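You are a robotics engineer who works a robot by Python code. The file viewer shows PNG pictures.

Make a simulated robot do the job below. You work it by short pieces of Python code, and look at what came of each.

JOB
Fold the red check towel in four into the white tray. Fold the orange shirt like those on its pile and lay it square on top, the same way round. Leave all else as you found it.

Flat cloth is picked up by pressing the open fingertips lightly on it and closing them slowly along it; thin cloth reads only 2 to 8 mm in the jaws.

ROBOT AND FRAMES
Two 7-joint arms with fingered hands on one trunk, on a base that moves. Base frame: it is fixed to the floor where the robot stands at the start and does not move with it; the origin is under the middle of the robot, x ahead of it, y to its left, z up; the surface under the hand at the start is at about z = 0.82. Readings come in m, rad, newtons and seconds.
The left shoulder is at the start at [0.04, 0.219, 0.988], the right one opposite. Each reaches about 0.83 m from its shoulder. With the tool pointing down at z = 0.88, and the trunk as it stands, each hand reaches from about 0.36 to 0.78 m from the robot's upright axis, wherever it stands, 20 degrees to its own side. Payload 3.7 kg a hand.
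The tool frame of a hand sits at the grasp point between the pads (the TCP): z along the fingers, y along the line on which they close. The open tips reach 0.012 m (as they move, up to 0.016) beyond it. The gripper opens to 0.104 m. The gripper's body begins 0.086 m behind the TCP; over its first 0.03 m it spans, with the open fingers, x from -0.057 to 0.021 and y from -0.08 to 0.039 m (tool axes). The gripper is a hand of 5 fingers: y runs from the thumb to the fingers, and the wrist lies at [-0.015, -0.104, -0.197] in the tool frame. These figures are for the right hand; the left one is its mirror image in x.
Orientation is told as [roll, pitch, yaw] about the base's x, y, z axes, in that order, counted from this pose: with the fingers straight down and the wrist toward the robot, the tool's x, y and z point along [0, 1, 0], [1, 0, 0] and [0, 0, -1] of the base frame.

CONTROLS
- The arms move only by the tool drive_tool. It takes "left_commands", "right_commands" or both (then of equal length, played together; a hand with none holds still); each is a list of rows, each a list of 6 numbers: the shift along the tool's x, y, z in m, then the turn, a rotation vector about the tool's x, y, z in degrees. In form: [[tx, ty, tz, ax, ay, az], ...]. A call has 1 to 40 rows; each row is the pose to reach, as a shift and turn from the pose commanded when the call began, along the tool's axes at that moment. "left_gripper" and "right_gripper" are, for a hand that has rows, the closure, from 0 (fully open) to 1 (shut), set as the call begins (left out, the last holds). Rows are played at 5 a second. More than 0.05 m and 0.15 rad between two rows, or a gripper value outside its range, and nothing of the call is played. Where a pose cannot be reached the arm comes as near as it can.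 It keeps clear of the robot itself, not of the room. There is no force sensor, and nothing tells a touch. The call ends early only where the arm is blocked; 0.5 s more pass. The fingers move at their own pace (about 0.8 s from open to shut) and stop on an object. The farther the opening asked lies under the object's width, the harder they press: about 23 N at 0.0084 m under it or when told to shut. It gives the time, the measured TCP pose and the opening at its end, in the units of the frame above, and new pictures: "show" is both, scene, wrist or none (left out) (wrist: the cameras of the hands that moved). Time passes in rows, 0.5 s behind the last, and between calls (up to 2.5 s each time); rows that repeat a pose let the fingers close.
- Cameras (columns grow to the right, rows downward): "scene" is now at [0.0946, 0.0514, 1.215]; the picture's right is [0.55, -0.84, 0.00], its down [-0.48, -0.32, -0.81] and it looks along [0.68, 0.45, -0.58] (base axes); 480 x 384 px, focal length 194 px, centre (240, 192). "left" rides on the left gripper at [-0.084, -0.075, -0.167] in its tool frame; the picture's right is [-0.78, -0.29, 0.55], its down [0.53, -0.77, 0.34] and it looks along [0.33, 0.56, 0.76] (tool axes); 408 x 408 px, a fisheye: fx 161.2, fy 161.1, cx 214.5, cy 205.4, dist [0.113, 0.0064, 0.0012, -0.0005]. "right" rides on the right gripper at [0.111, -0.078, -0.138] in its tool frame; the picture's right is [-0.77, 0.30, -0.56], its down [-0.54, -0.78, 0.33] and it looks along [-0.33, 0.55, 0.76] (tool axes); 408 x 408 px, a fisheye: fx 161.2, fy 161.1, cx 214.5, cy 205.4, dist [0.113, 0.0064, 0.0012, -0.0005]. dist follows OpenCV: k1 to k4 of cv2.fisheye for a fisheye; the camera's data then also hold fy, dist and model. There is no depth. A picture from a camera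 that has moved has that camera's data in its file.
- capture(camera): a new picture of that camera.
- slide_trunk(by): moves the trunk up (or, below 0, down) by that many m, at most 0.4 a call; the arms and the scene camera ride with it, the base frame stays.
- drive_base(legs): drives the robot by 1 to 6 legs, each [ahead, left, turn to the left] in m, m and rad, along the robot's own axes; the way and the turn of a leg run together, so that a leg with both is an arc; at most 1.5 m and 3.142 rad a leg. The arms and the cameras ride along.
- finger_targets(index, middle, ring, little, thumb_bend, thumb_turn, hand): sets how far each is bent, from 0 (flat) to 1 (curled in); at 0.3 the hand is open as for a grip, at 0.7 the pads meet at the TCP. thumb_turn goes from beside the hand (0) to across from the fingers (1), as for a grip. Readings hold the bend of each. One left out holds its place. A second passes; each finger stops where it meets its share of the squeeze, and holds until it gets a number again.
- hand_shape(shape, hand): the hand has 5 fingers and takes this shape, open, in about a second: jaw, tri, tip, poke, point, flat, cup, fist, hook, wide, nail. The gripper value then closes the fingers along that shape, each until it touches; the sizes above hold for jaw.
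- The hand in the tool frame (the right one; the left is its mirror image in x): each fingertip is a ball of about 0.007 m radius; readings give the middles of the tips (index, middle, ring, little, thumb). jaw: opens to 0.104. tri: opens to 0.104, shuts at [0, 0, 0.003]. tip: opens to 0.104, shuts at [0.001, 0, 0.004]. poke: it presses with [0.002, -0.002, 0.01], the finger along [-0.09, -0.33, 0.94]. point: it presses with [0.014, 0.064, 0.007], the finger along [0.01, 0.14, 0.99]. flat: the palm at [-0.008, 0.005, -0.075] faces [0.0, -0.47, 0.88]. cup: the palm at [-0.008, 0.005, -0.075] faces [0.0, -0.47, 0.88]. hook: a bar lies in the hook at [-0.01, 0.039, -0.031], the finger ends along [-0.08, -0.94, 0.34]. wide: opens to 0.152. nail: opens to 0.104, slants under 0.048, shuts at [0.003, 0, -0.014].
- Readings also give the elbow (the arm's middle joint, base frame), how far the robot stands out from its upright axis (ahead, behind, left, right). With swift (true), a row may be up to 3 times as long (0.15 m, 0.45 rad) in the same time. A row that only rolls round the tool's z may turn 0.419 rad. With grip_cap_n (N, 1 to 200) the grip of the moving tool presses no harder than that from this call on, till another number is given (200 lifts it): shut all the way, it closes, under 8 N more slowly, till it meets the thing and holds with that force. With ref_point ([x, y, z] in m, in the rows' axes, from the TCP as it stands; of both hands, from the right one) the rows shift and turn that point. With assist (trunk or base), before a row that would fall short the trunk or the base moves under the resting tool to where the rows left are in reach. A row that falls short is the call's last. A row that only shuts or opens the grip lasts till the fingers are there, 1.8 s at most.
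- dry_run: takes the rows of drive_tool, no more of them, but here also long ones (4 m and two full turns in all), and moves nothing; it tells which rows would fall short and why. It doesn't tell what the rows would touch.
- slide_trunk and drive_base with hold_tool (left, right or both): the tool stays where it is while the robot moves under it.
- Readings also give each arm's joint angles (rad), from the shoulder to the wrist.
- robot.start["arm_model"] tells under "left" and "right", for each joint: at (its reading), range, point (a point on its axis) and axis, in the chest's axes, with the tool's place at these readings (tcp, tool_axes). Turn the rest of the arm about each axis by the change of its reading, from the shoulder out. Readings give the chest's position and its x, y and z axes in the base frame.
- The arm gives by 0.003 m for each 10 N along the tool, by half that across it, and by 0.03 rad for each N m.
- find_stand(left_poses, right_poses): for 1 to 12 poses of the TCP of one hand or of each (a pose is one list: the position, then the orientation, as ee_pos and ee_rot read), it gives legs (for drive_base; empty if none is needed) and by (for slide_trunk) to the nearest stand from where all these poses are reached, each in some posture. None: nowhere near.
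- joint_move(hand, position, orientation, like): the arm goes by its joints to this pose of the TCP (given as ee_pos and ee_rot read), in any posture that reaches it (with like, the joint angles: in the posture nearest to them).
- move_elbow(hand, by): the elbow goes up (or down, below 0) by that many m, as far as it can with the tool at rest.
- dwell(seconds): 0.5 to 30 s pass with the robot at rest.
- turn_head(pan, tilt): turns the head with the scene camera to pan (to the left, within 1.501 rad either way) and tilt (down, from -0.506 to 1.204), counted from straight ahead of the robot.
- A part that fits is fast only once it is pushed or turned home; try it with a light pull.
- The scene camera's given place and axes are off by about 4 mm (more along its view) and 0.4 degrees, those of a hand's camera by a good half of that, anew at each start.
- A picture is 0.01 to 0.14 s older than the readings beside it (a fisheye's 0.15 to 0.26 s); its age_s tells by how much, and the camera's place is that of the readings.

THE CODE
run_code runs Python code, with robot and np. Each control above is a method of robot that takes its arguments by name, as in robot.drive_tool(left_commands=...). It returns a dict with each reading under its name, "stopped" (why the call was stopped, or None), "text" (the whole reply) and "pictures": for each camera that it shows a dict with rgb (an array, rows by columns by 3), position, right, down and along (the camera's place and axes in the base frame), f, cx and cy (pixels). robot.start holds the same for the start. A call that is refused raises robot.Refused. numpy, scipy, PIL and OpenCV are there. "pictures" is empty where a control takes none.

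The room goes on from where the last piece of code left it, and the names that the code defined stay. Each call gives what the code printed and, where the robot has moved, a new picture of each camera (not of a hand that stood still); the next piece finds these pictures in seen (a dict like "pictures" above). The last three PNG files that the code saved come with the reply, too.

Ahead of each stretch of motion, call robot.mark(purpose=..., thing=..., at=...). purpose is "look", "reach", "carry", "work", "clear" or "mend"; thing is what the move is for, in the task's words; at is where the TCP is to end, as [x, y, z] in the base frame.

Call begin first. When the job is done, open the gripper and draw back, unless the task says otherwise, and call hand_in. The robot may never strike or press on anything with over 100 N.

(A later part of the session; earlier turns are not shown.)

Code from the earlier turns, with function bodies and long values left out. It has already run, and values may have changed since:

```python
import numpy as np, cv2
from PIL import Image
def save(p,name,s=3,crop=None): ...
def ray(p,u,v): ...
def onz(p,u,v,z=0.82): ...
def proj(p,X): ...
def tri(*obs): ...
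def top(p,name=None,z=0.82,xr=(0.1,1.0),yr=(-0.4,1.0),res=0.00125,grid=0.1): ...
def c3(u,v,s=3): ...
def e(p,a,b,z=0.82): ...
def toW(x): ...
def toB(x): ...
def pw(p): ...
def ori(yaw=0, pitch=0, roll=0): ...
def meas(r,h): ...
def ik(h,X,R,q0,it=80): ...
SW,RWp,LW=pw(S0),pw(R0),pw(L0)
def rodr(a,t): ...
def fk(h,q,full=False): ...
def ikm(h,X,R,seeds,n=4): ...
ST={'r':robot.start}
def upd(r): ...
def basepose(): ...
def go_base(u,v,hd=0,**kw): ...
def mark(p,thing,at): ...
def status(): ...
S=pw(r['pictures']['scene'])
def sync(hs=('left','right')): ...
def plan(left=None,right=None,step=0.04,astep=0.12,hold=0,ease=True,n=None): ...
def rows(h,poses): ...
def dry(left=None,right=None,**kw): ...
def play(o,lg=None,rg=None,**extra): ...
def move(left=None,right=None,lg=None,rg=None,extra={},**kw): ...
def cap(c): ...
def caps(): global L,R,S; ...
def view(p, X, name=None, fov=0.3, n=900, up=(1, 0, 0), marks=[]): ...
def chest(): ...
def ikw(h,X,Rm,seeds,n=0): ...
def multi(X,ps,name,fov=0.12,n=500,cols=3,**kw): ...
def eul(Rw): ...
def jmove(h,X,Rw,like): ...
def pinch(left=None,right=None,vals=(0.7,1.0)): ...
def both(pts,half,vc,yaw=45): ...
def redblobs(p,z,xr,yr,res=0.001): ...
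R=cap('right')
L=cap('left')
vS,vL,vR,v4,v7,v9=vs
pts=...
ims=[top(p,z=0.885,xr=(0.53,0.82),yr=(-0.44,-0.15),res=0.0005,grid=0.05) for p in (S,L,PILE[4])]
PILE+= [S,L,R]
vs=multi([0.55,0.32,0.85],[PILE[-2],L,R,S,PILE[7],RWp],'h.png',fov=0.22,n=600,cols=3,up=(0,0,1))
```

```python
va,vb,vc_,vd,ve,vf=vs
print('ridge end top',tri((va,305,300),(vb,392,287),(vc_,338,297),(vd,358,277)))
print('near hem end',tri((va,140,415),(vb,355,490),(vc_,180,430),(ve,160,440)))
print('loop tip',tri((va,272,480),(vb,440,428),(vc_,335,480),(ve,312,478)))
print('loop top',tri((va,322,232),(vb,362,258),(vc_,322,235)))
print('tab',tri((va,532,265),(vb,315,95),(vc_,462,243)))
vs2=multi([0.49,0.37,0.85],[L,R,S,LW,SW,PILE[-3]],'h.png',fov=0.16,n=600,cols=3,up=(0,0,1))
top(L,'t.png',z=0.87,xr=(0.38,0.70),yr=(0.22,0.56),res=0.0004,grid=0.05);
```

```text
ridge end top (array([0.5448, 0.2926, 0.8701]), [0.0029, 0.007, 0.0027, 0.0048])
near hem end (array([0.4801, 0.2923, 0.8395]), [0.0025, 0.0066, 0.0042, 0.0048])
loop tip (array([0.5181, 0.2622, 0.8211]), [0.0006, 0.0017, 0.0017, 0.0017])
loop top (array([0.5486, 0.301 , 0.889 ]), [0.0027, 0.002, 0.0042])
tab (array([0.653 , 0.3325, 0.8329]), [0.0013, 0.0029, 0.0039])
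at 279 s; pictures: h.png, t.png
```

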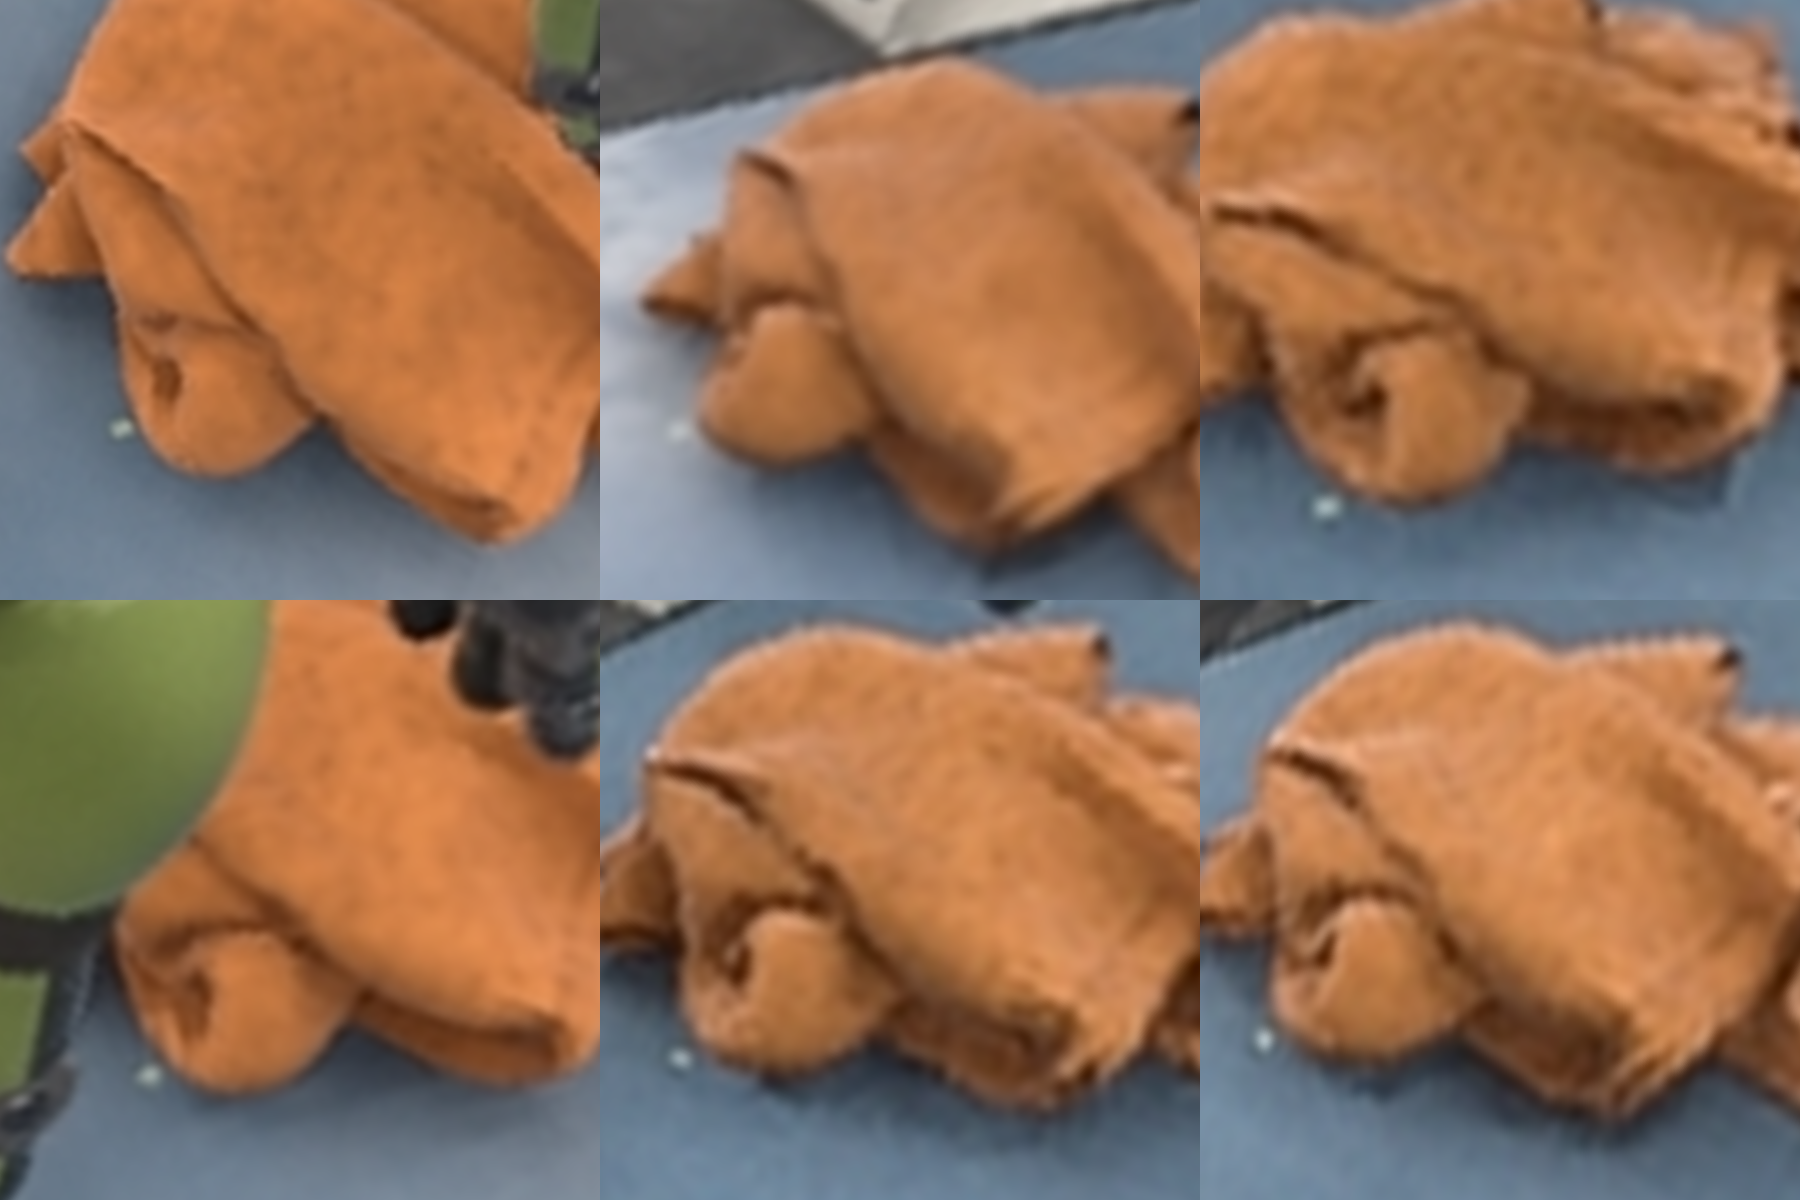

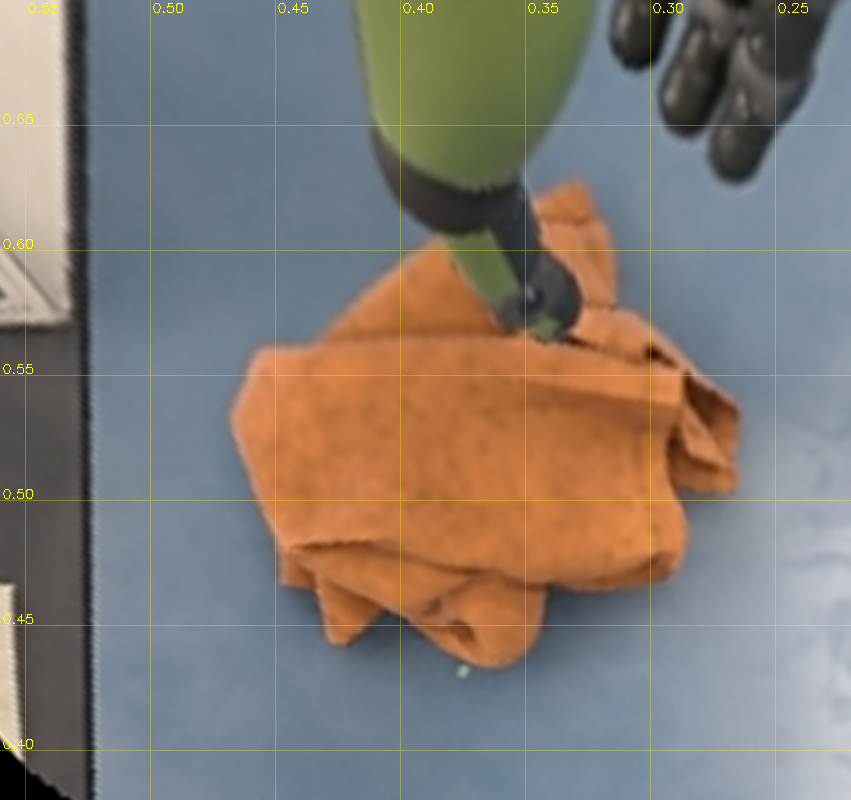

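```python
G=np.array([0.492,0.318,0.842])
d=dry([([0.492,0.318,0.91],ori(-15)),(G,ori(-15)),([0.49,0.33,1.0],ori(-20,10)),([0.45,0.27,1.2],ori(-35,30)),([0.45,0.25,1.36],ori(-40,50))],step=0.04)
d=dry([([0.45,0.27,1.2],ori(-35,30)),([0.45,0.25,1.45],ori(-40,50))],step=0.04)
d=dry([([0.45,0.27,1.2],ori(-35,30)),([0.45,0.25,1.65],ori(-40,50))],step=0.04)
print(ST['r']['text'])
```

```text
rows 23 every row is in reach
left fingertips at the last pose, as now bent (base frame): [[0.372, 0.359, 1.379], [0.379, 0.375, 1.379], [0.382, 0.391, 1.382], [0.381, 0.407, 1.391], [0.34, 0.379, 1.336]]
rows 14 every row is in reach
left fingertips at the last pose, as now bent (base frame): [[0.372, 0.359, 1.469], [0.379, 0.375, 1.469], [0.382, 0.392, 1.472], [0.38, 0.408, 1.481], [0.34, 0.379, 1.426]]
rows 19 left hand would fall short: row 16, 17, 18, 19 (row 16: the arm is stretched; short by 0.016 m and 0.017 rad; the last pose is in reach with the trunk moved by 0.1 m; with assist the robot looks for a place from which the rows are in reach)
left fingertips at the last pose, as now bent (base frame): [[0.372, 0.359, 1.669], [0.378, 0.375, 1.669], [0.382, 0.392, 1.672], [0.38, 0.408, 1.681], [0.34, 0.379, 1.626]]
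time: 279.2
left_ee_pos: [0.4134, 0.4466, 0.9897]
left_ee_rot: [-0.001, 0.002, -0.482]
left_opening: 0.0414
left_shape: jaw
left_bend: [0.54, 0.54, 0.54, 0.54, 0.54, 1.0]
left_fingertips: [[-0.0063, 0.0288, 0.0043], [0.0112, 0.0285, 0.0028], [0.0277, 0.0273, -0.0001], [0.0424, 0.0299, -0.012], [-0.0002, -0.0295, 0.0031]]
left_joint angles: [1.719, 0.555, -1.552, 1.255, 1.712, -1.059, -0.086]
left_elbow: [0.0511, 0.6039, 1.1491]
right_ee_pos: [0.3818, 0.0812, 0.9996]
right_ee_rot: [-0.002, 0.002, 0.916]
right_opening: 0.0476
right_shape: jaw
right_bend: [0.52, 0.52, 0.52, 0.52, 0.5, 1.0]
right_fingertips: [[0.0063, 0.031, 0.0038], [-0.0104, 0.0304, 0.0043], [-0.0263, 0.0311, 0.0006], [-0.043, 0.0334, -0.013], [0.0004, -0.0315, 0.0024]]
right_joint angles: [1.286, 1.038, -0.892, 1.936, 1.442, -1.393, 0.213]
right_elbow: [0.202, -0.2429, 1.0701]
trunk travel left (down, up): [-0.344, 0.127]
robot x, y, heading: [-0.1429, 0.153, 0.302]
stands out: [0.69, 0.38, 0.44, 0.56]
chest position: [-0.1398, 0.158, 1.1067]
chest axes: [[0.9554, 0.2953, -0.0024], [-0.2953, 0.9554, -0.0001], [0.0023, 0.0008, 1.0]]
head pan, tilt: [0.0, 0.661]
at 279 s; pictures: scene
```

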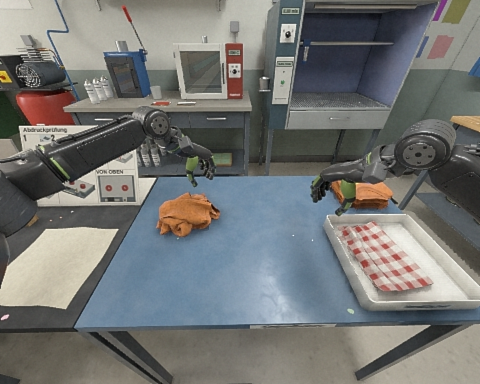

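```python
mark('reach','orange shirt',G)
move([([0.497,0.316,0.94],ori(-22)),([0.492,0.318,0.895],ori(-15))],lg=0.45)
caps()
multi([0.50,0.32,0.86],[L,R,S],'h.png',fov=0.2,n=600,cols=3,up=(0,0,1));
```

```text
left at [0.4928 0.3178 0.8952] err mm [ 0.8 -0.2  0.2] deg [0.  0.1 0.1] open 0.0564
at 282 s; pictures: scene, left, h.png
```

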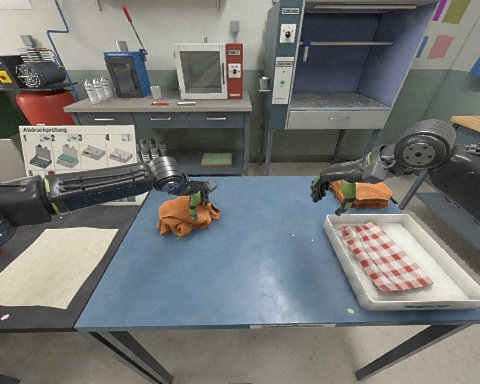

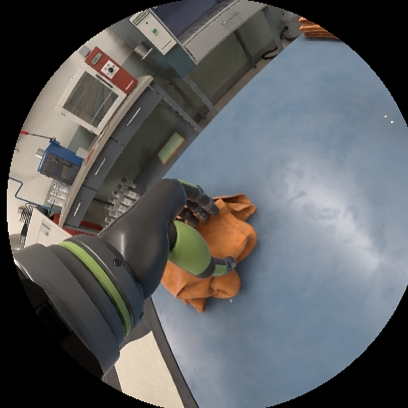

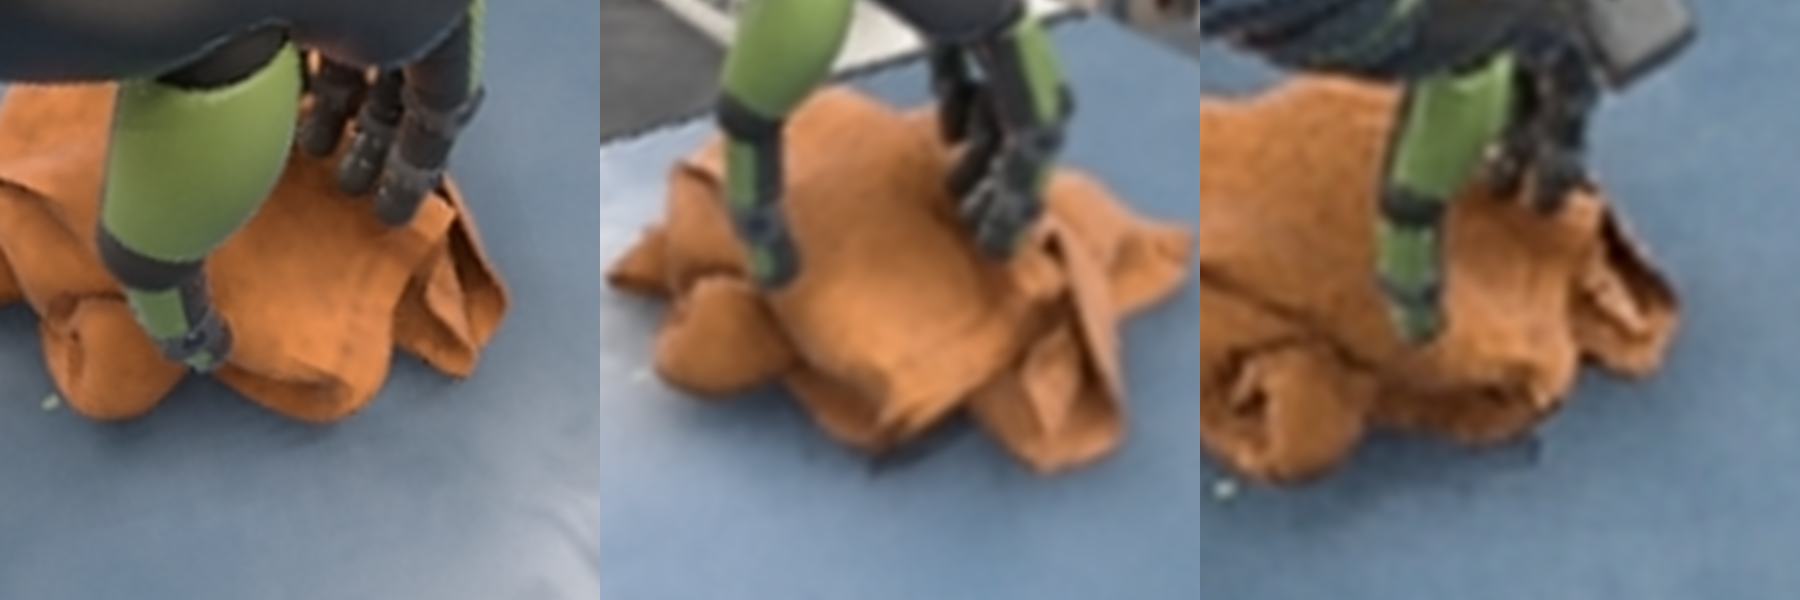

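```python
G=np.array([0.493,0.316,0.840])
move([(G,ori(-15))])
pinch(G,None,vals=(0.7,1.0))
mark('work','orange shirt',[0.47,0.28,1.05])
move([([0.492,0.318,0.92],ori(-17,3)),([0.48,0.30,1.05],ori(-25,15))])
caps()
multi([0.50,0.33,0.93],[L,R,S],'h.png',fov=0.4,n=600,cols=3,up=(0,0,1));
```

```text
left at [0.4935 0.3167 0.8424] err mm [0.5 0.7 2.4] deg [ 0.1 -0.3  0.2] open 0.0564
  left at [0.4936 0.3164 0.8406] err mm [0.6 0.4 0.6] deg [0.  0.1 0.1] open 0.0236
  left at [0.4935 0.3164 0.8409] err mm [0.5 0.4 0.9] deg [0.  0.1 0.1] open 0.0134
  left at [0.4805 0.3002 1.0505] err mm [0.5 0.2 0.5] deg [ 0.2 -0.1 -0. ] open 0.005
at 287 s; pictures: scene, left, h.png
```

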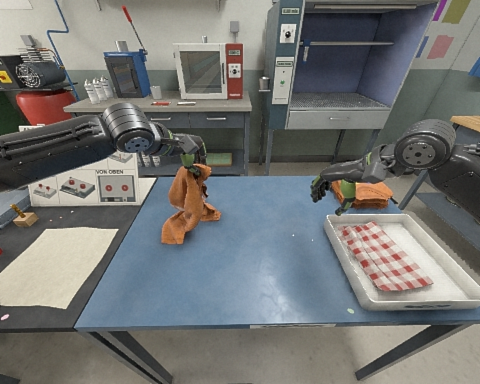

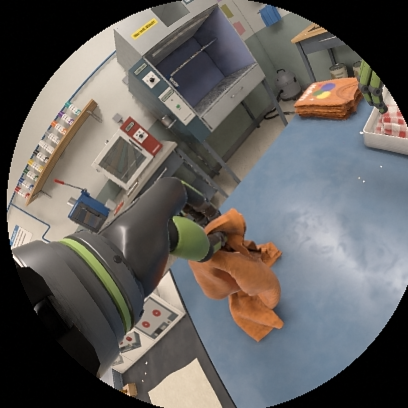

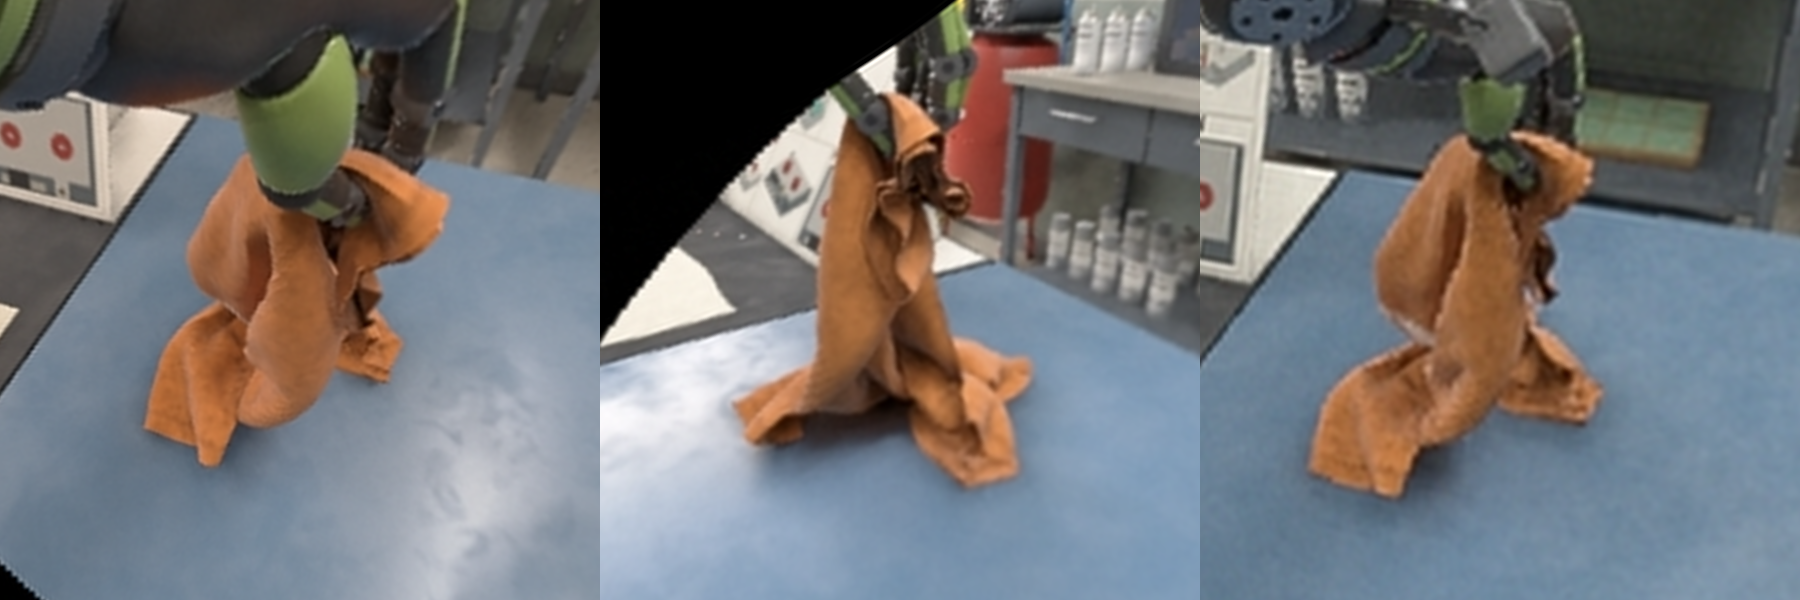

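```python
mark('work','orange shirt',[0.48,0.25,1.32])
move([([0.48,0.27,1.2],ori(-30,25)),([0.48,0.25,1.32],ori(-35,35))])
caps()
save(S,'s.png',2.5)
multi([0.48,0.26,1.08],[S,R],'h.png',fov=0.62,n=900,cols=2,up=(0,0,1));
```

```text
left at [0.4801 0.2496 1.3199] err mm [ 0.1 -0.4 -0.1] deg [-0.2 -0.1  0.1] open 0.0048
at 289 s; pictures: scene, left, s.png, h.png
```

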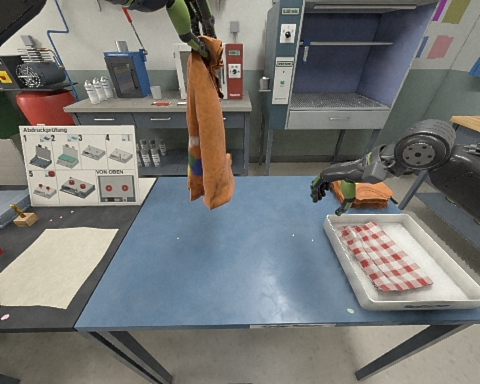

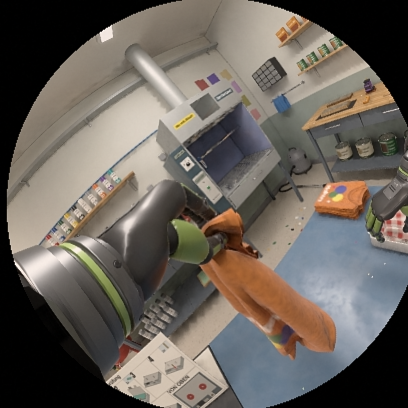

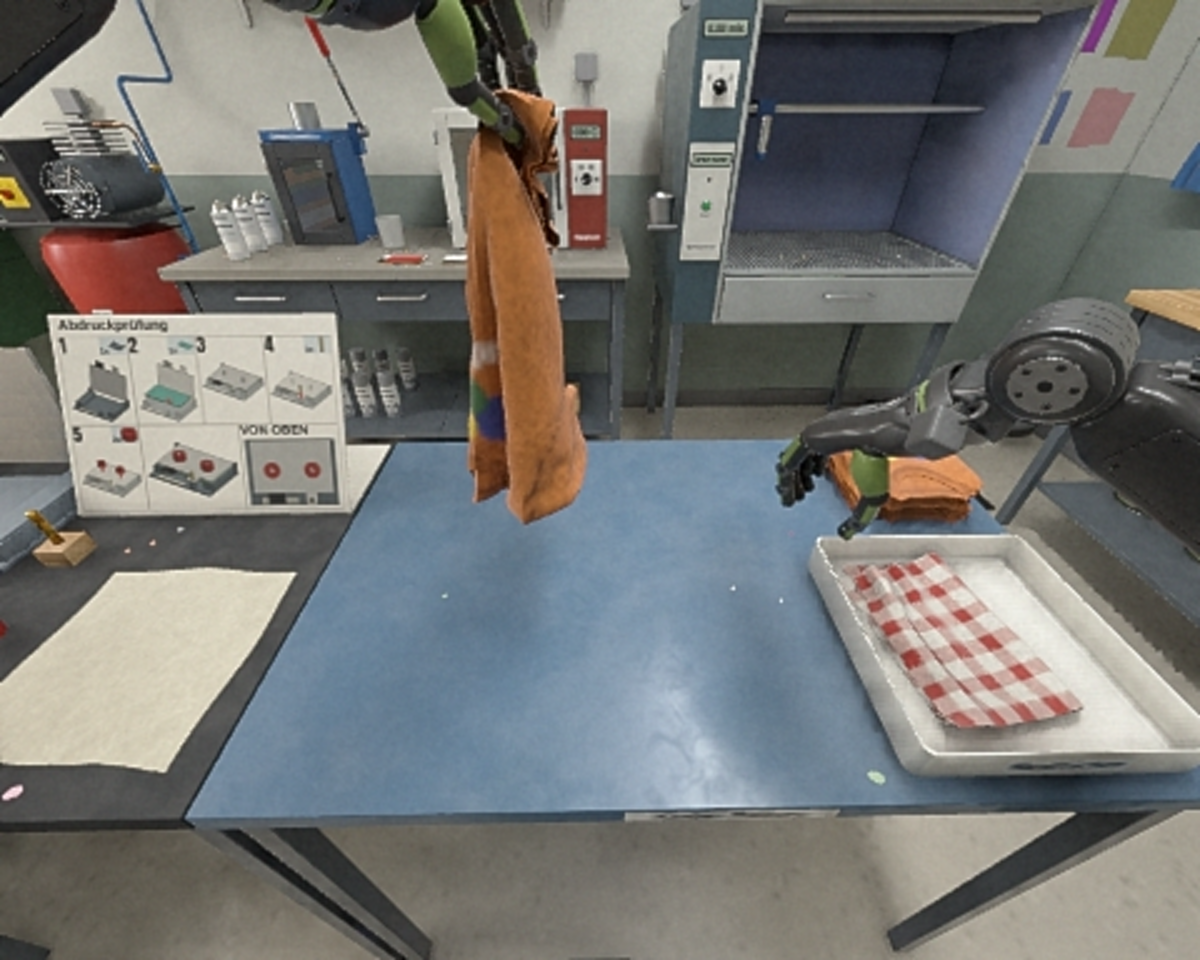

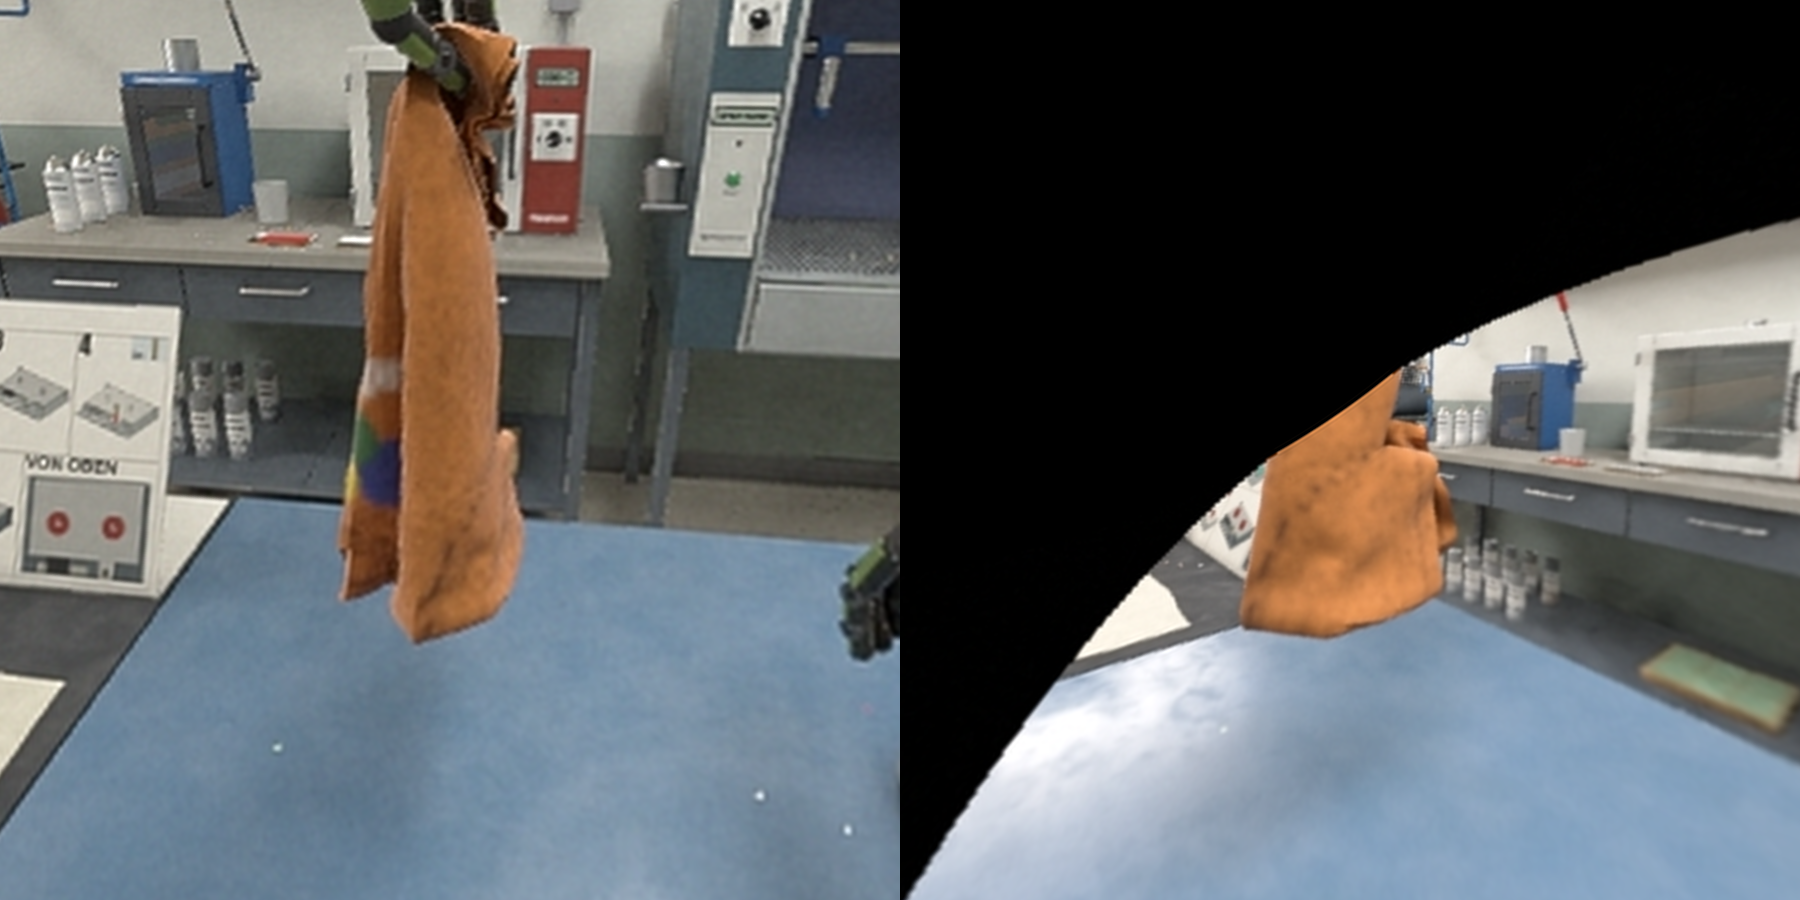

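```python
lw=[([0.57,0.24,1.27],ori(0,35)),([0.60,0.23,1.20],ori(20,32)),([0.53,0.23,1.11],ori(20,25)),([0.40,0.23,0.97],ori(15,12)),([0.29,0.23,0.87],ori(5,0))]
d=dry(lw,step=0.04)
for y in (20,0,-20,-40):
    print(y); d=dry(lw[:3]+[([0.40,0.23,0.97],ori(y,12)),([0.29,0.23,0.87],ori(y,0))],step=0.04)
multi([0.48,0.26,0.98],[S,R,L],'h.png',fov=0.25,n=600,cols=3,up=(0,0,1));
```

```text
rows 21 every row is in reach
left fingertips at the last pose, as now bent (base frame): [[0.222, 0.307, 0.865], [0.215, 0.32, 0.866], [0.203, 0.332, 0.87], [0.198, 0.347, 0.882], [0.205, 0.302, 0.869]]
20
rows 21 every row is in reach
left fingertips at the last pose, as now bent (base frame): [[0.222, 0.31, 0.865], [0.211, 0.321, 0.866], [0.196, 0.33, 0.87], [0.188, 0.343, 0.882], [0.206, 0.301, 0.869]]
0
rows 21 every row is in reach
left fingertips at the last pose, as now bent (base frame): [[0.222, 0.306, 0.865], [0.216, 0.319, 0.866], [0.206, 0.333, 0.87], [0.202, 0.347, 0.882], [0.205, 0.302, 0.869]]
-20
rows 23 every row is in reach
left fingertips at the last pose, as now bent (base frame): [[0.222, 0.301, 0.865], [0.22, 0.316, 0.866], [0.215, 0.332, 0.87], [0.217, 0.347, 0.882], [0.204, 0.304, 0.869]]
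-40
rows 26 every row is in reach
left fingertips at the last pose, as now bent (base frame): [[0.219, 0.297, 0.865], [0.223, 0.312, 0.866], [0.224, 0.329, 0.87], [0.231, 0.342, 0.882], [0.203, 0.306, 0.869]]
at 292 s; pictures: scene, h.png
```

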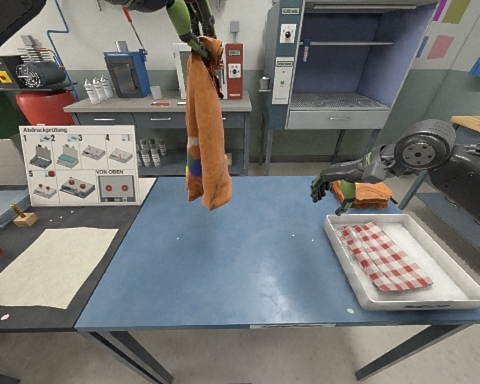

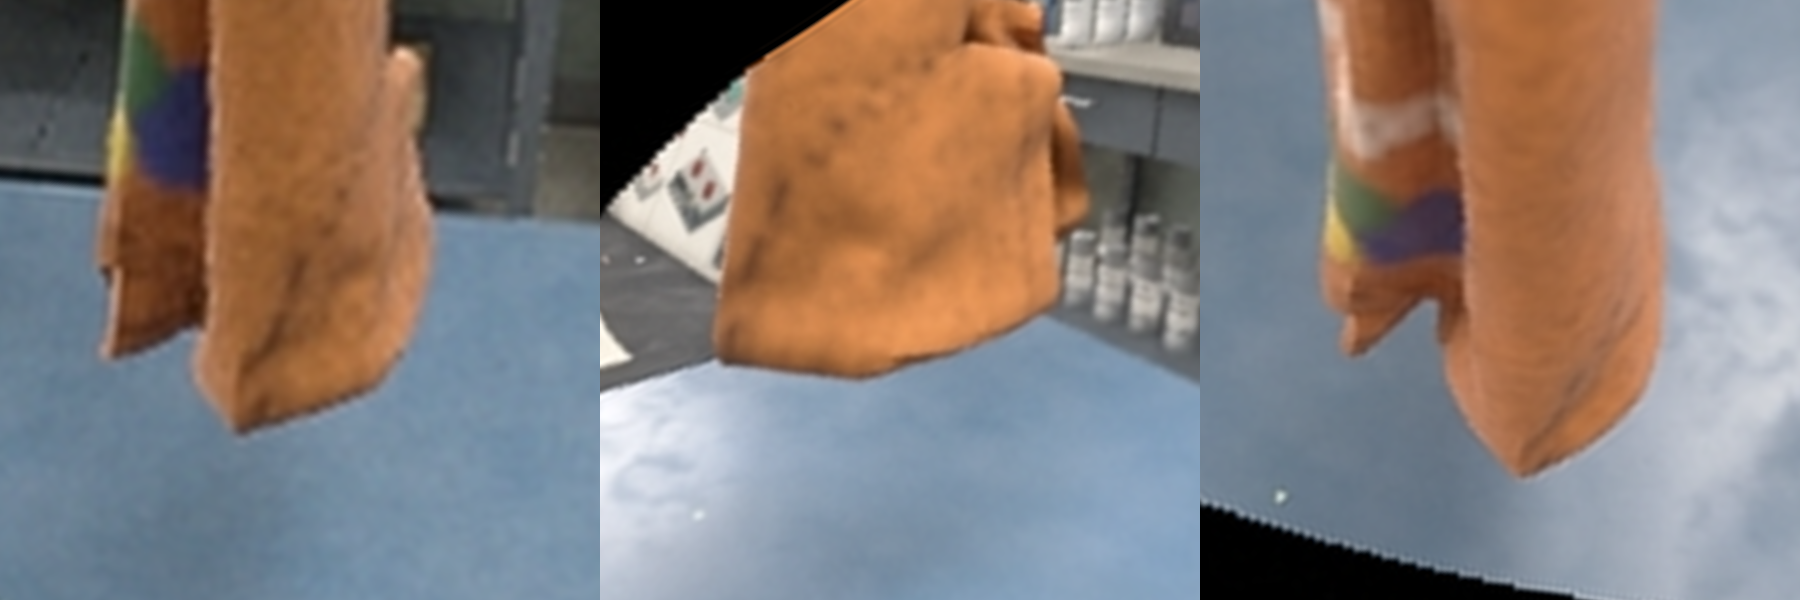

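```python
mark('work','orange shirt',[0.27,0.23,0.87])
move([([0.55,0.24,1.29],ori(-5,35)),([0.60,0.225,1.235],ori(20,33))],step=0.03,astep=0.1)
caps()
multi([0.60,0.23,1.02],[S,R],'h.png',fov=0.55,n=800,cols=2,up=(0,0,1));
```

```text
left at [0.6003 0.2252 1.2353] err mm [0.3 0.2 0.3] deg [ 0.1 -0.2 -0. ] open 0.0042
at 295 s; pictures: scene, left, h.png
```

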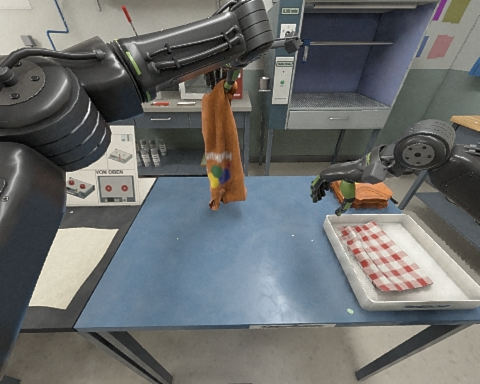

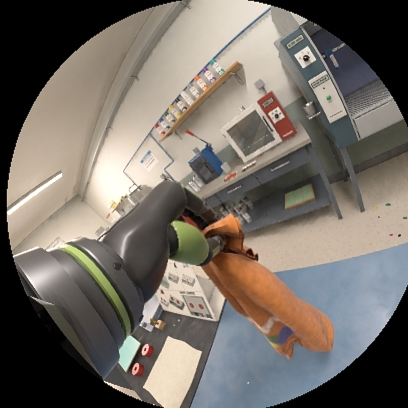

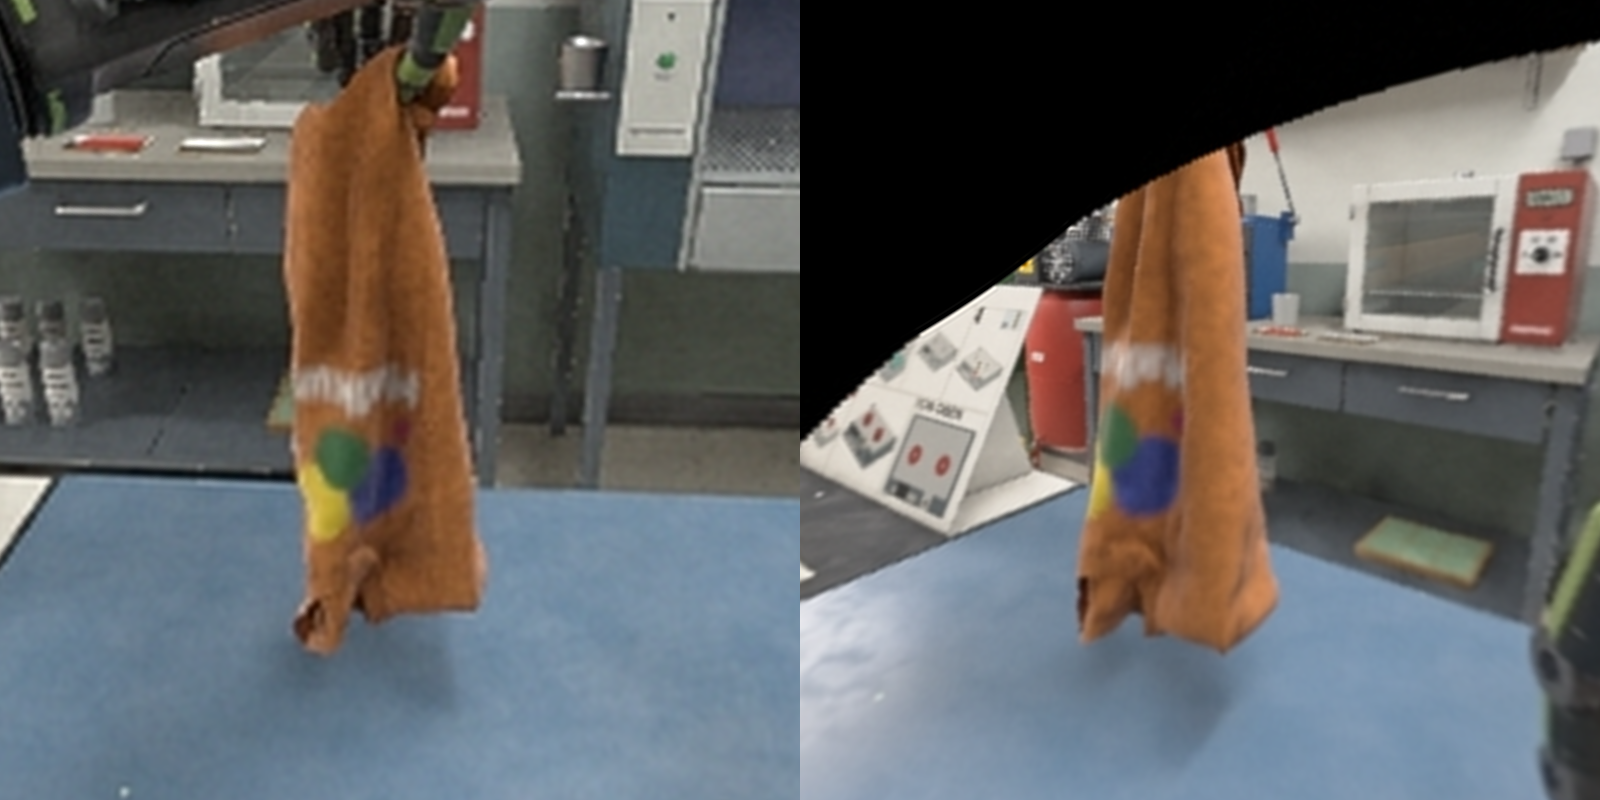

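```python
move([([0.595,0.225,1.19],ori(20,32)),([0.52,0.225,1.10],ori(20,25)),([0.39,0.22,0.965],ori(15,12)),([0.27,0.21,0.875],ori(10,0))],step=0.03,astep=0.1)
caps()
save(S,'s.png',2.5)
multi([0.47,0.23,0.84],[L,R],'h.png',fov=0.6,n=800,cols=2);
```

```text
left at [0.2696 0.2101 0.8746] err mm [-0.4  0.1 -0.4] deg [ 0.  -0.1  0.1] open 0.004
at 302 s; pictures: scene, left, s.png, h.png
```

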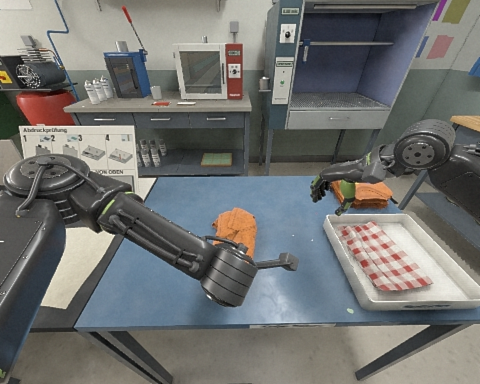

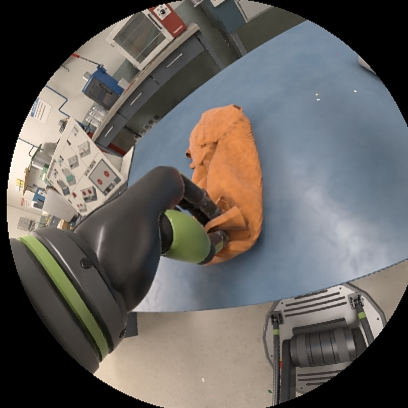

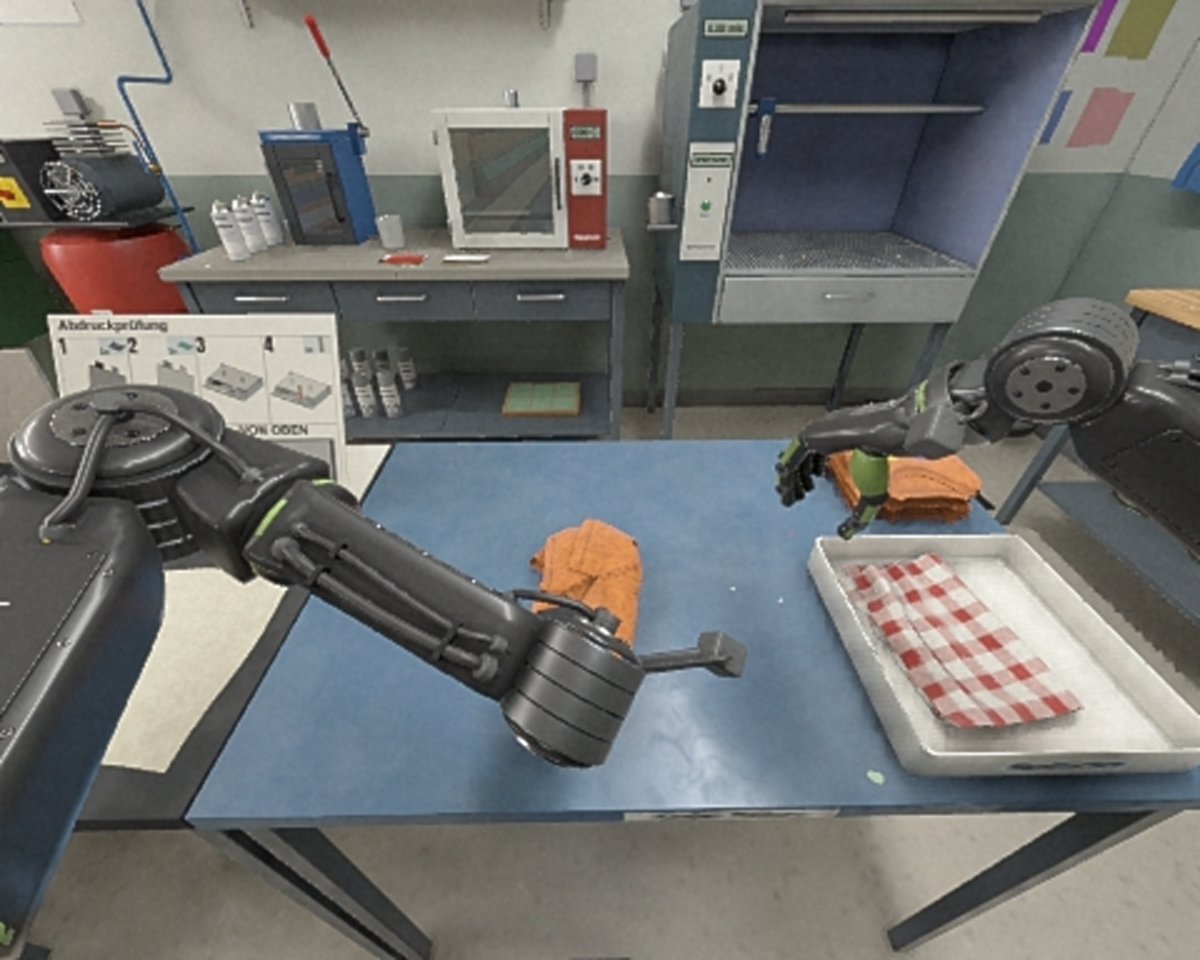

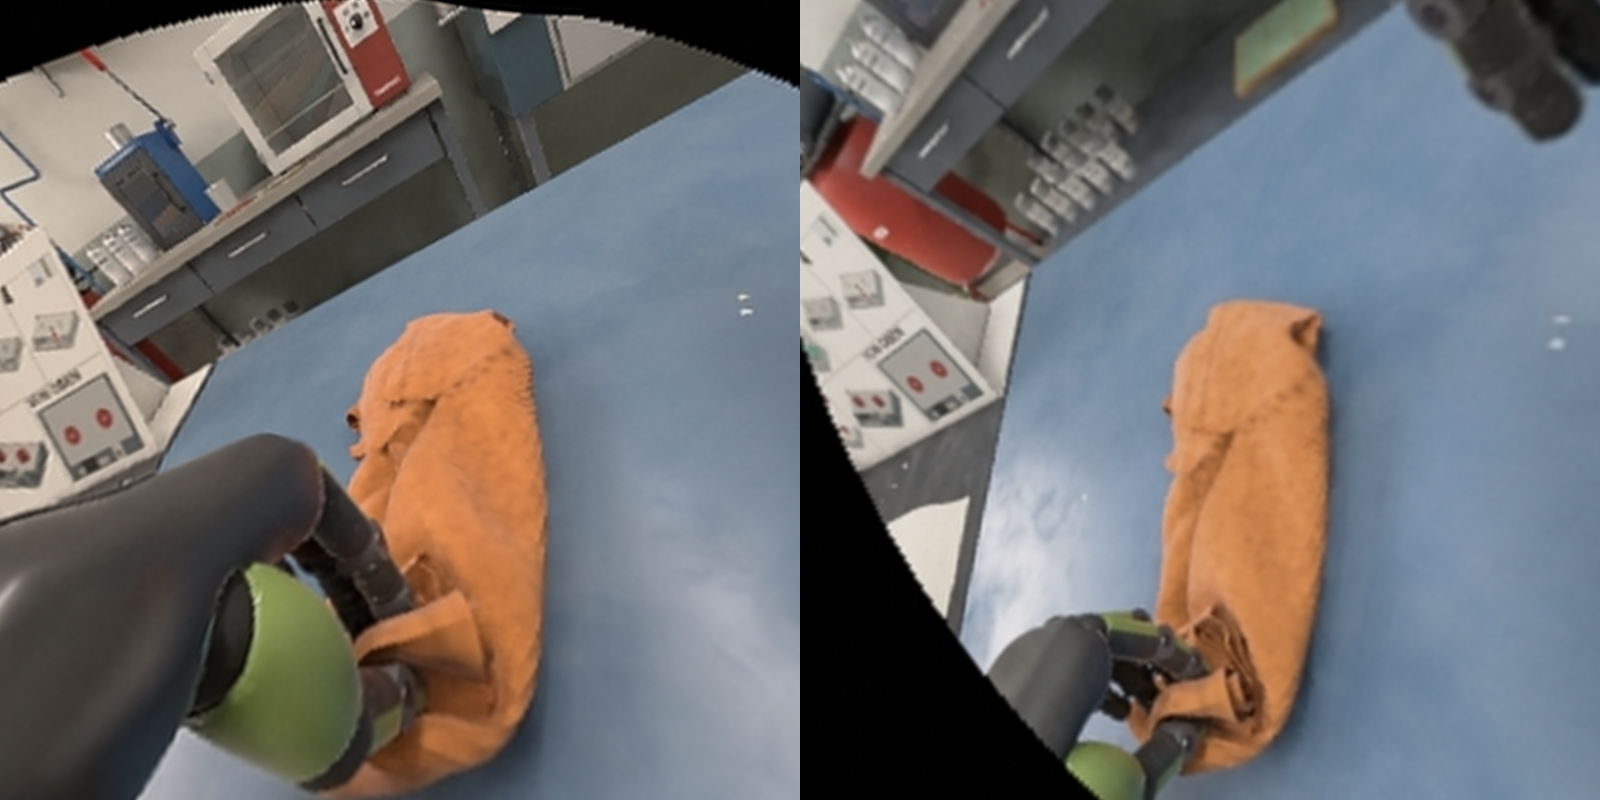

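```python
mark('clear','orange shirt',[0.29,0.23,0.95])
move([([0.27,0.21,0.877],ori(10,0))],lg=0.45,n=1)
mark('reach','orange shirt',[0.53,0.20,0.98])
lw=[([0.275,0.215,0.94],ori(5,0)),([0.36,0.31,0.99],ori(-20,0)),([0.48,0.42,0.99],ori(-45,0))]
rw=[None,([0.45,0.03,1.0],ori(40)),([0.53,0.10,0.98],ori(45))]
move(lw,rw)
caps(); save(S,'s.png',2.5)
multi([0.42,0.23,0.85],[L,R],'h.png',fov=0.5,n=900,cols=2);
```

```text
left at [0.2699 0.2105 0.8771] err mm [-0.1  0.5  0.1] deg [ 0.  -0.1  0.1] open 0.0254
  left at [0.48   0.4196 0.9895] err mm [ 0.  -0.4 -0.5] deg [-0.3 -0.1  0.1] open 0.0568
  right at [0.5306 0.0991 0.9804] err mm [ 0.6 -0.9  0.4] deg [-0.3 -0.1 -0. ] open 0.0476
at 306 s; pictures: scene, right, left, s.png, h.png
```

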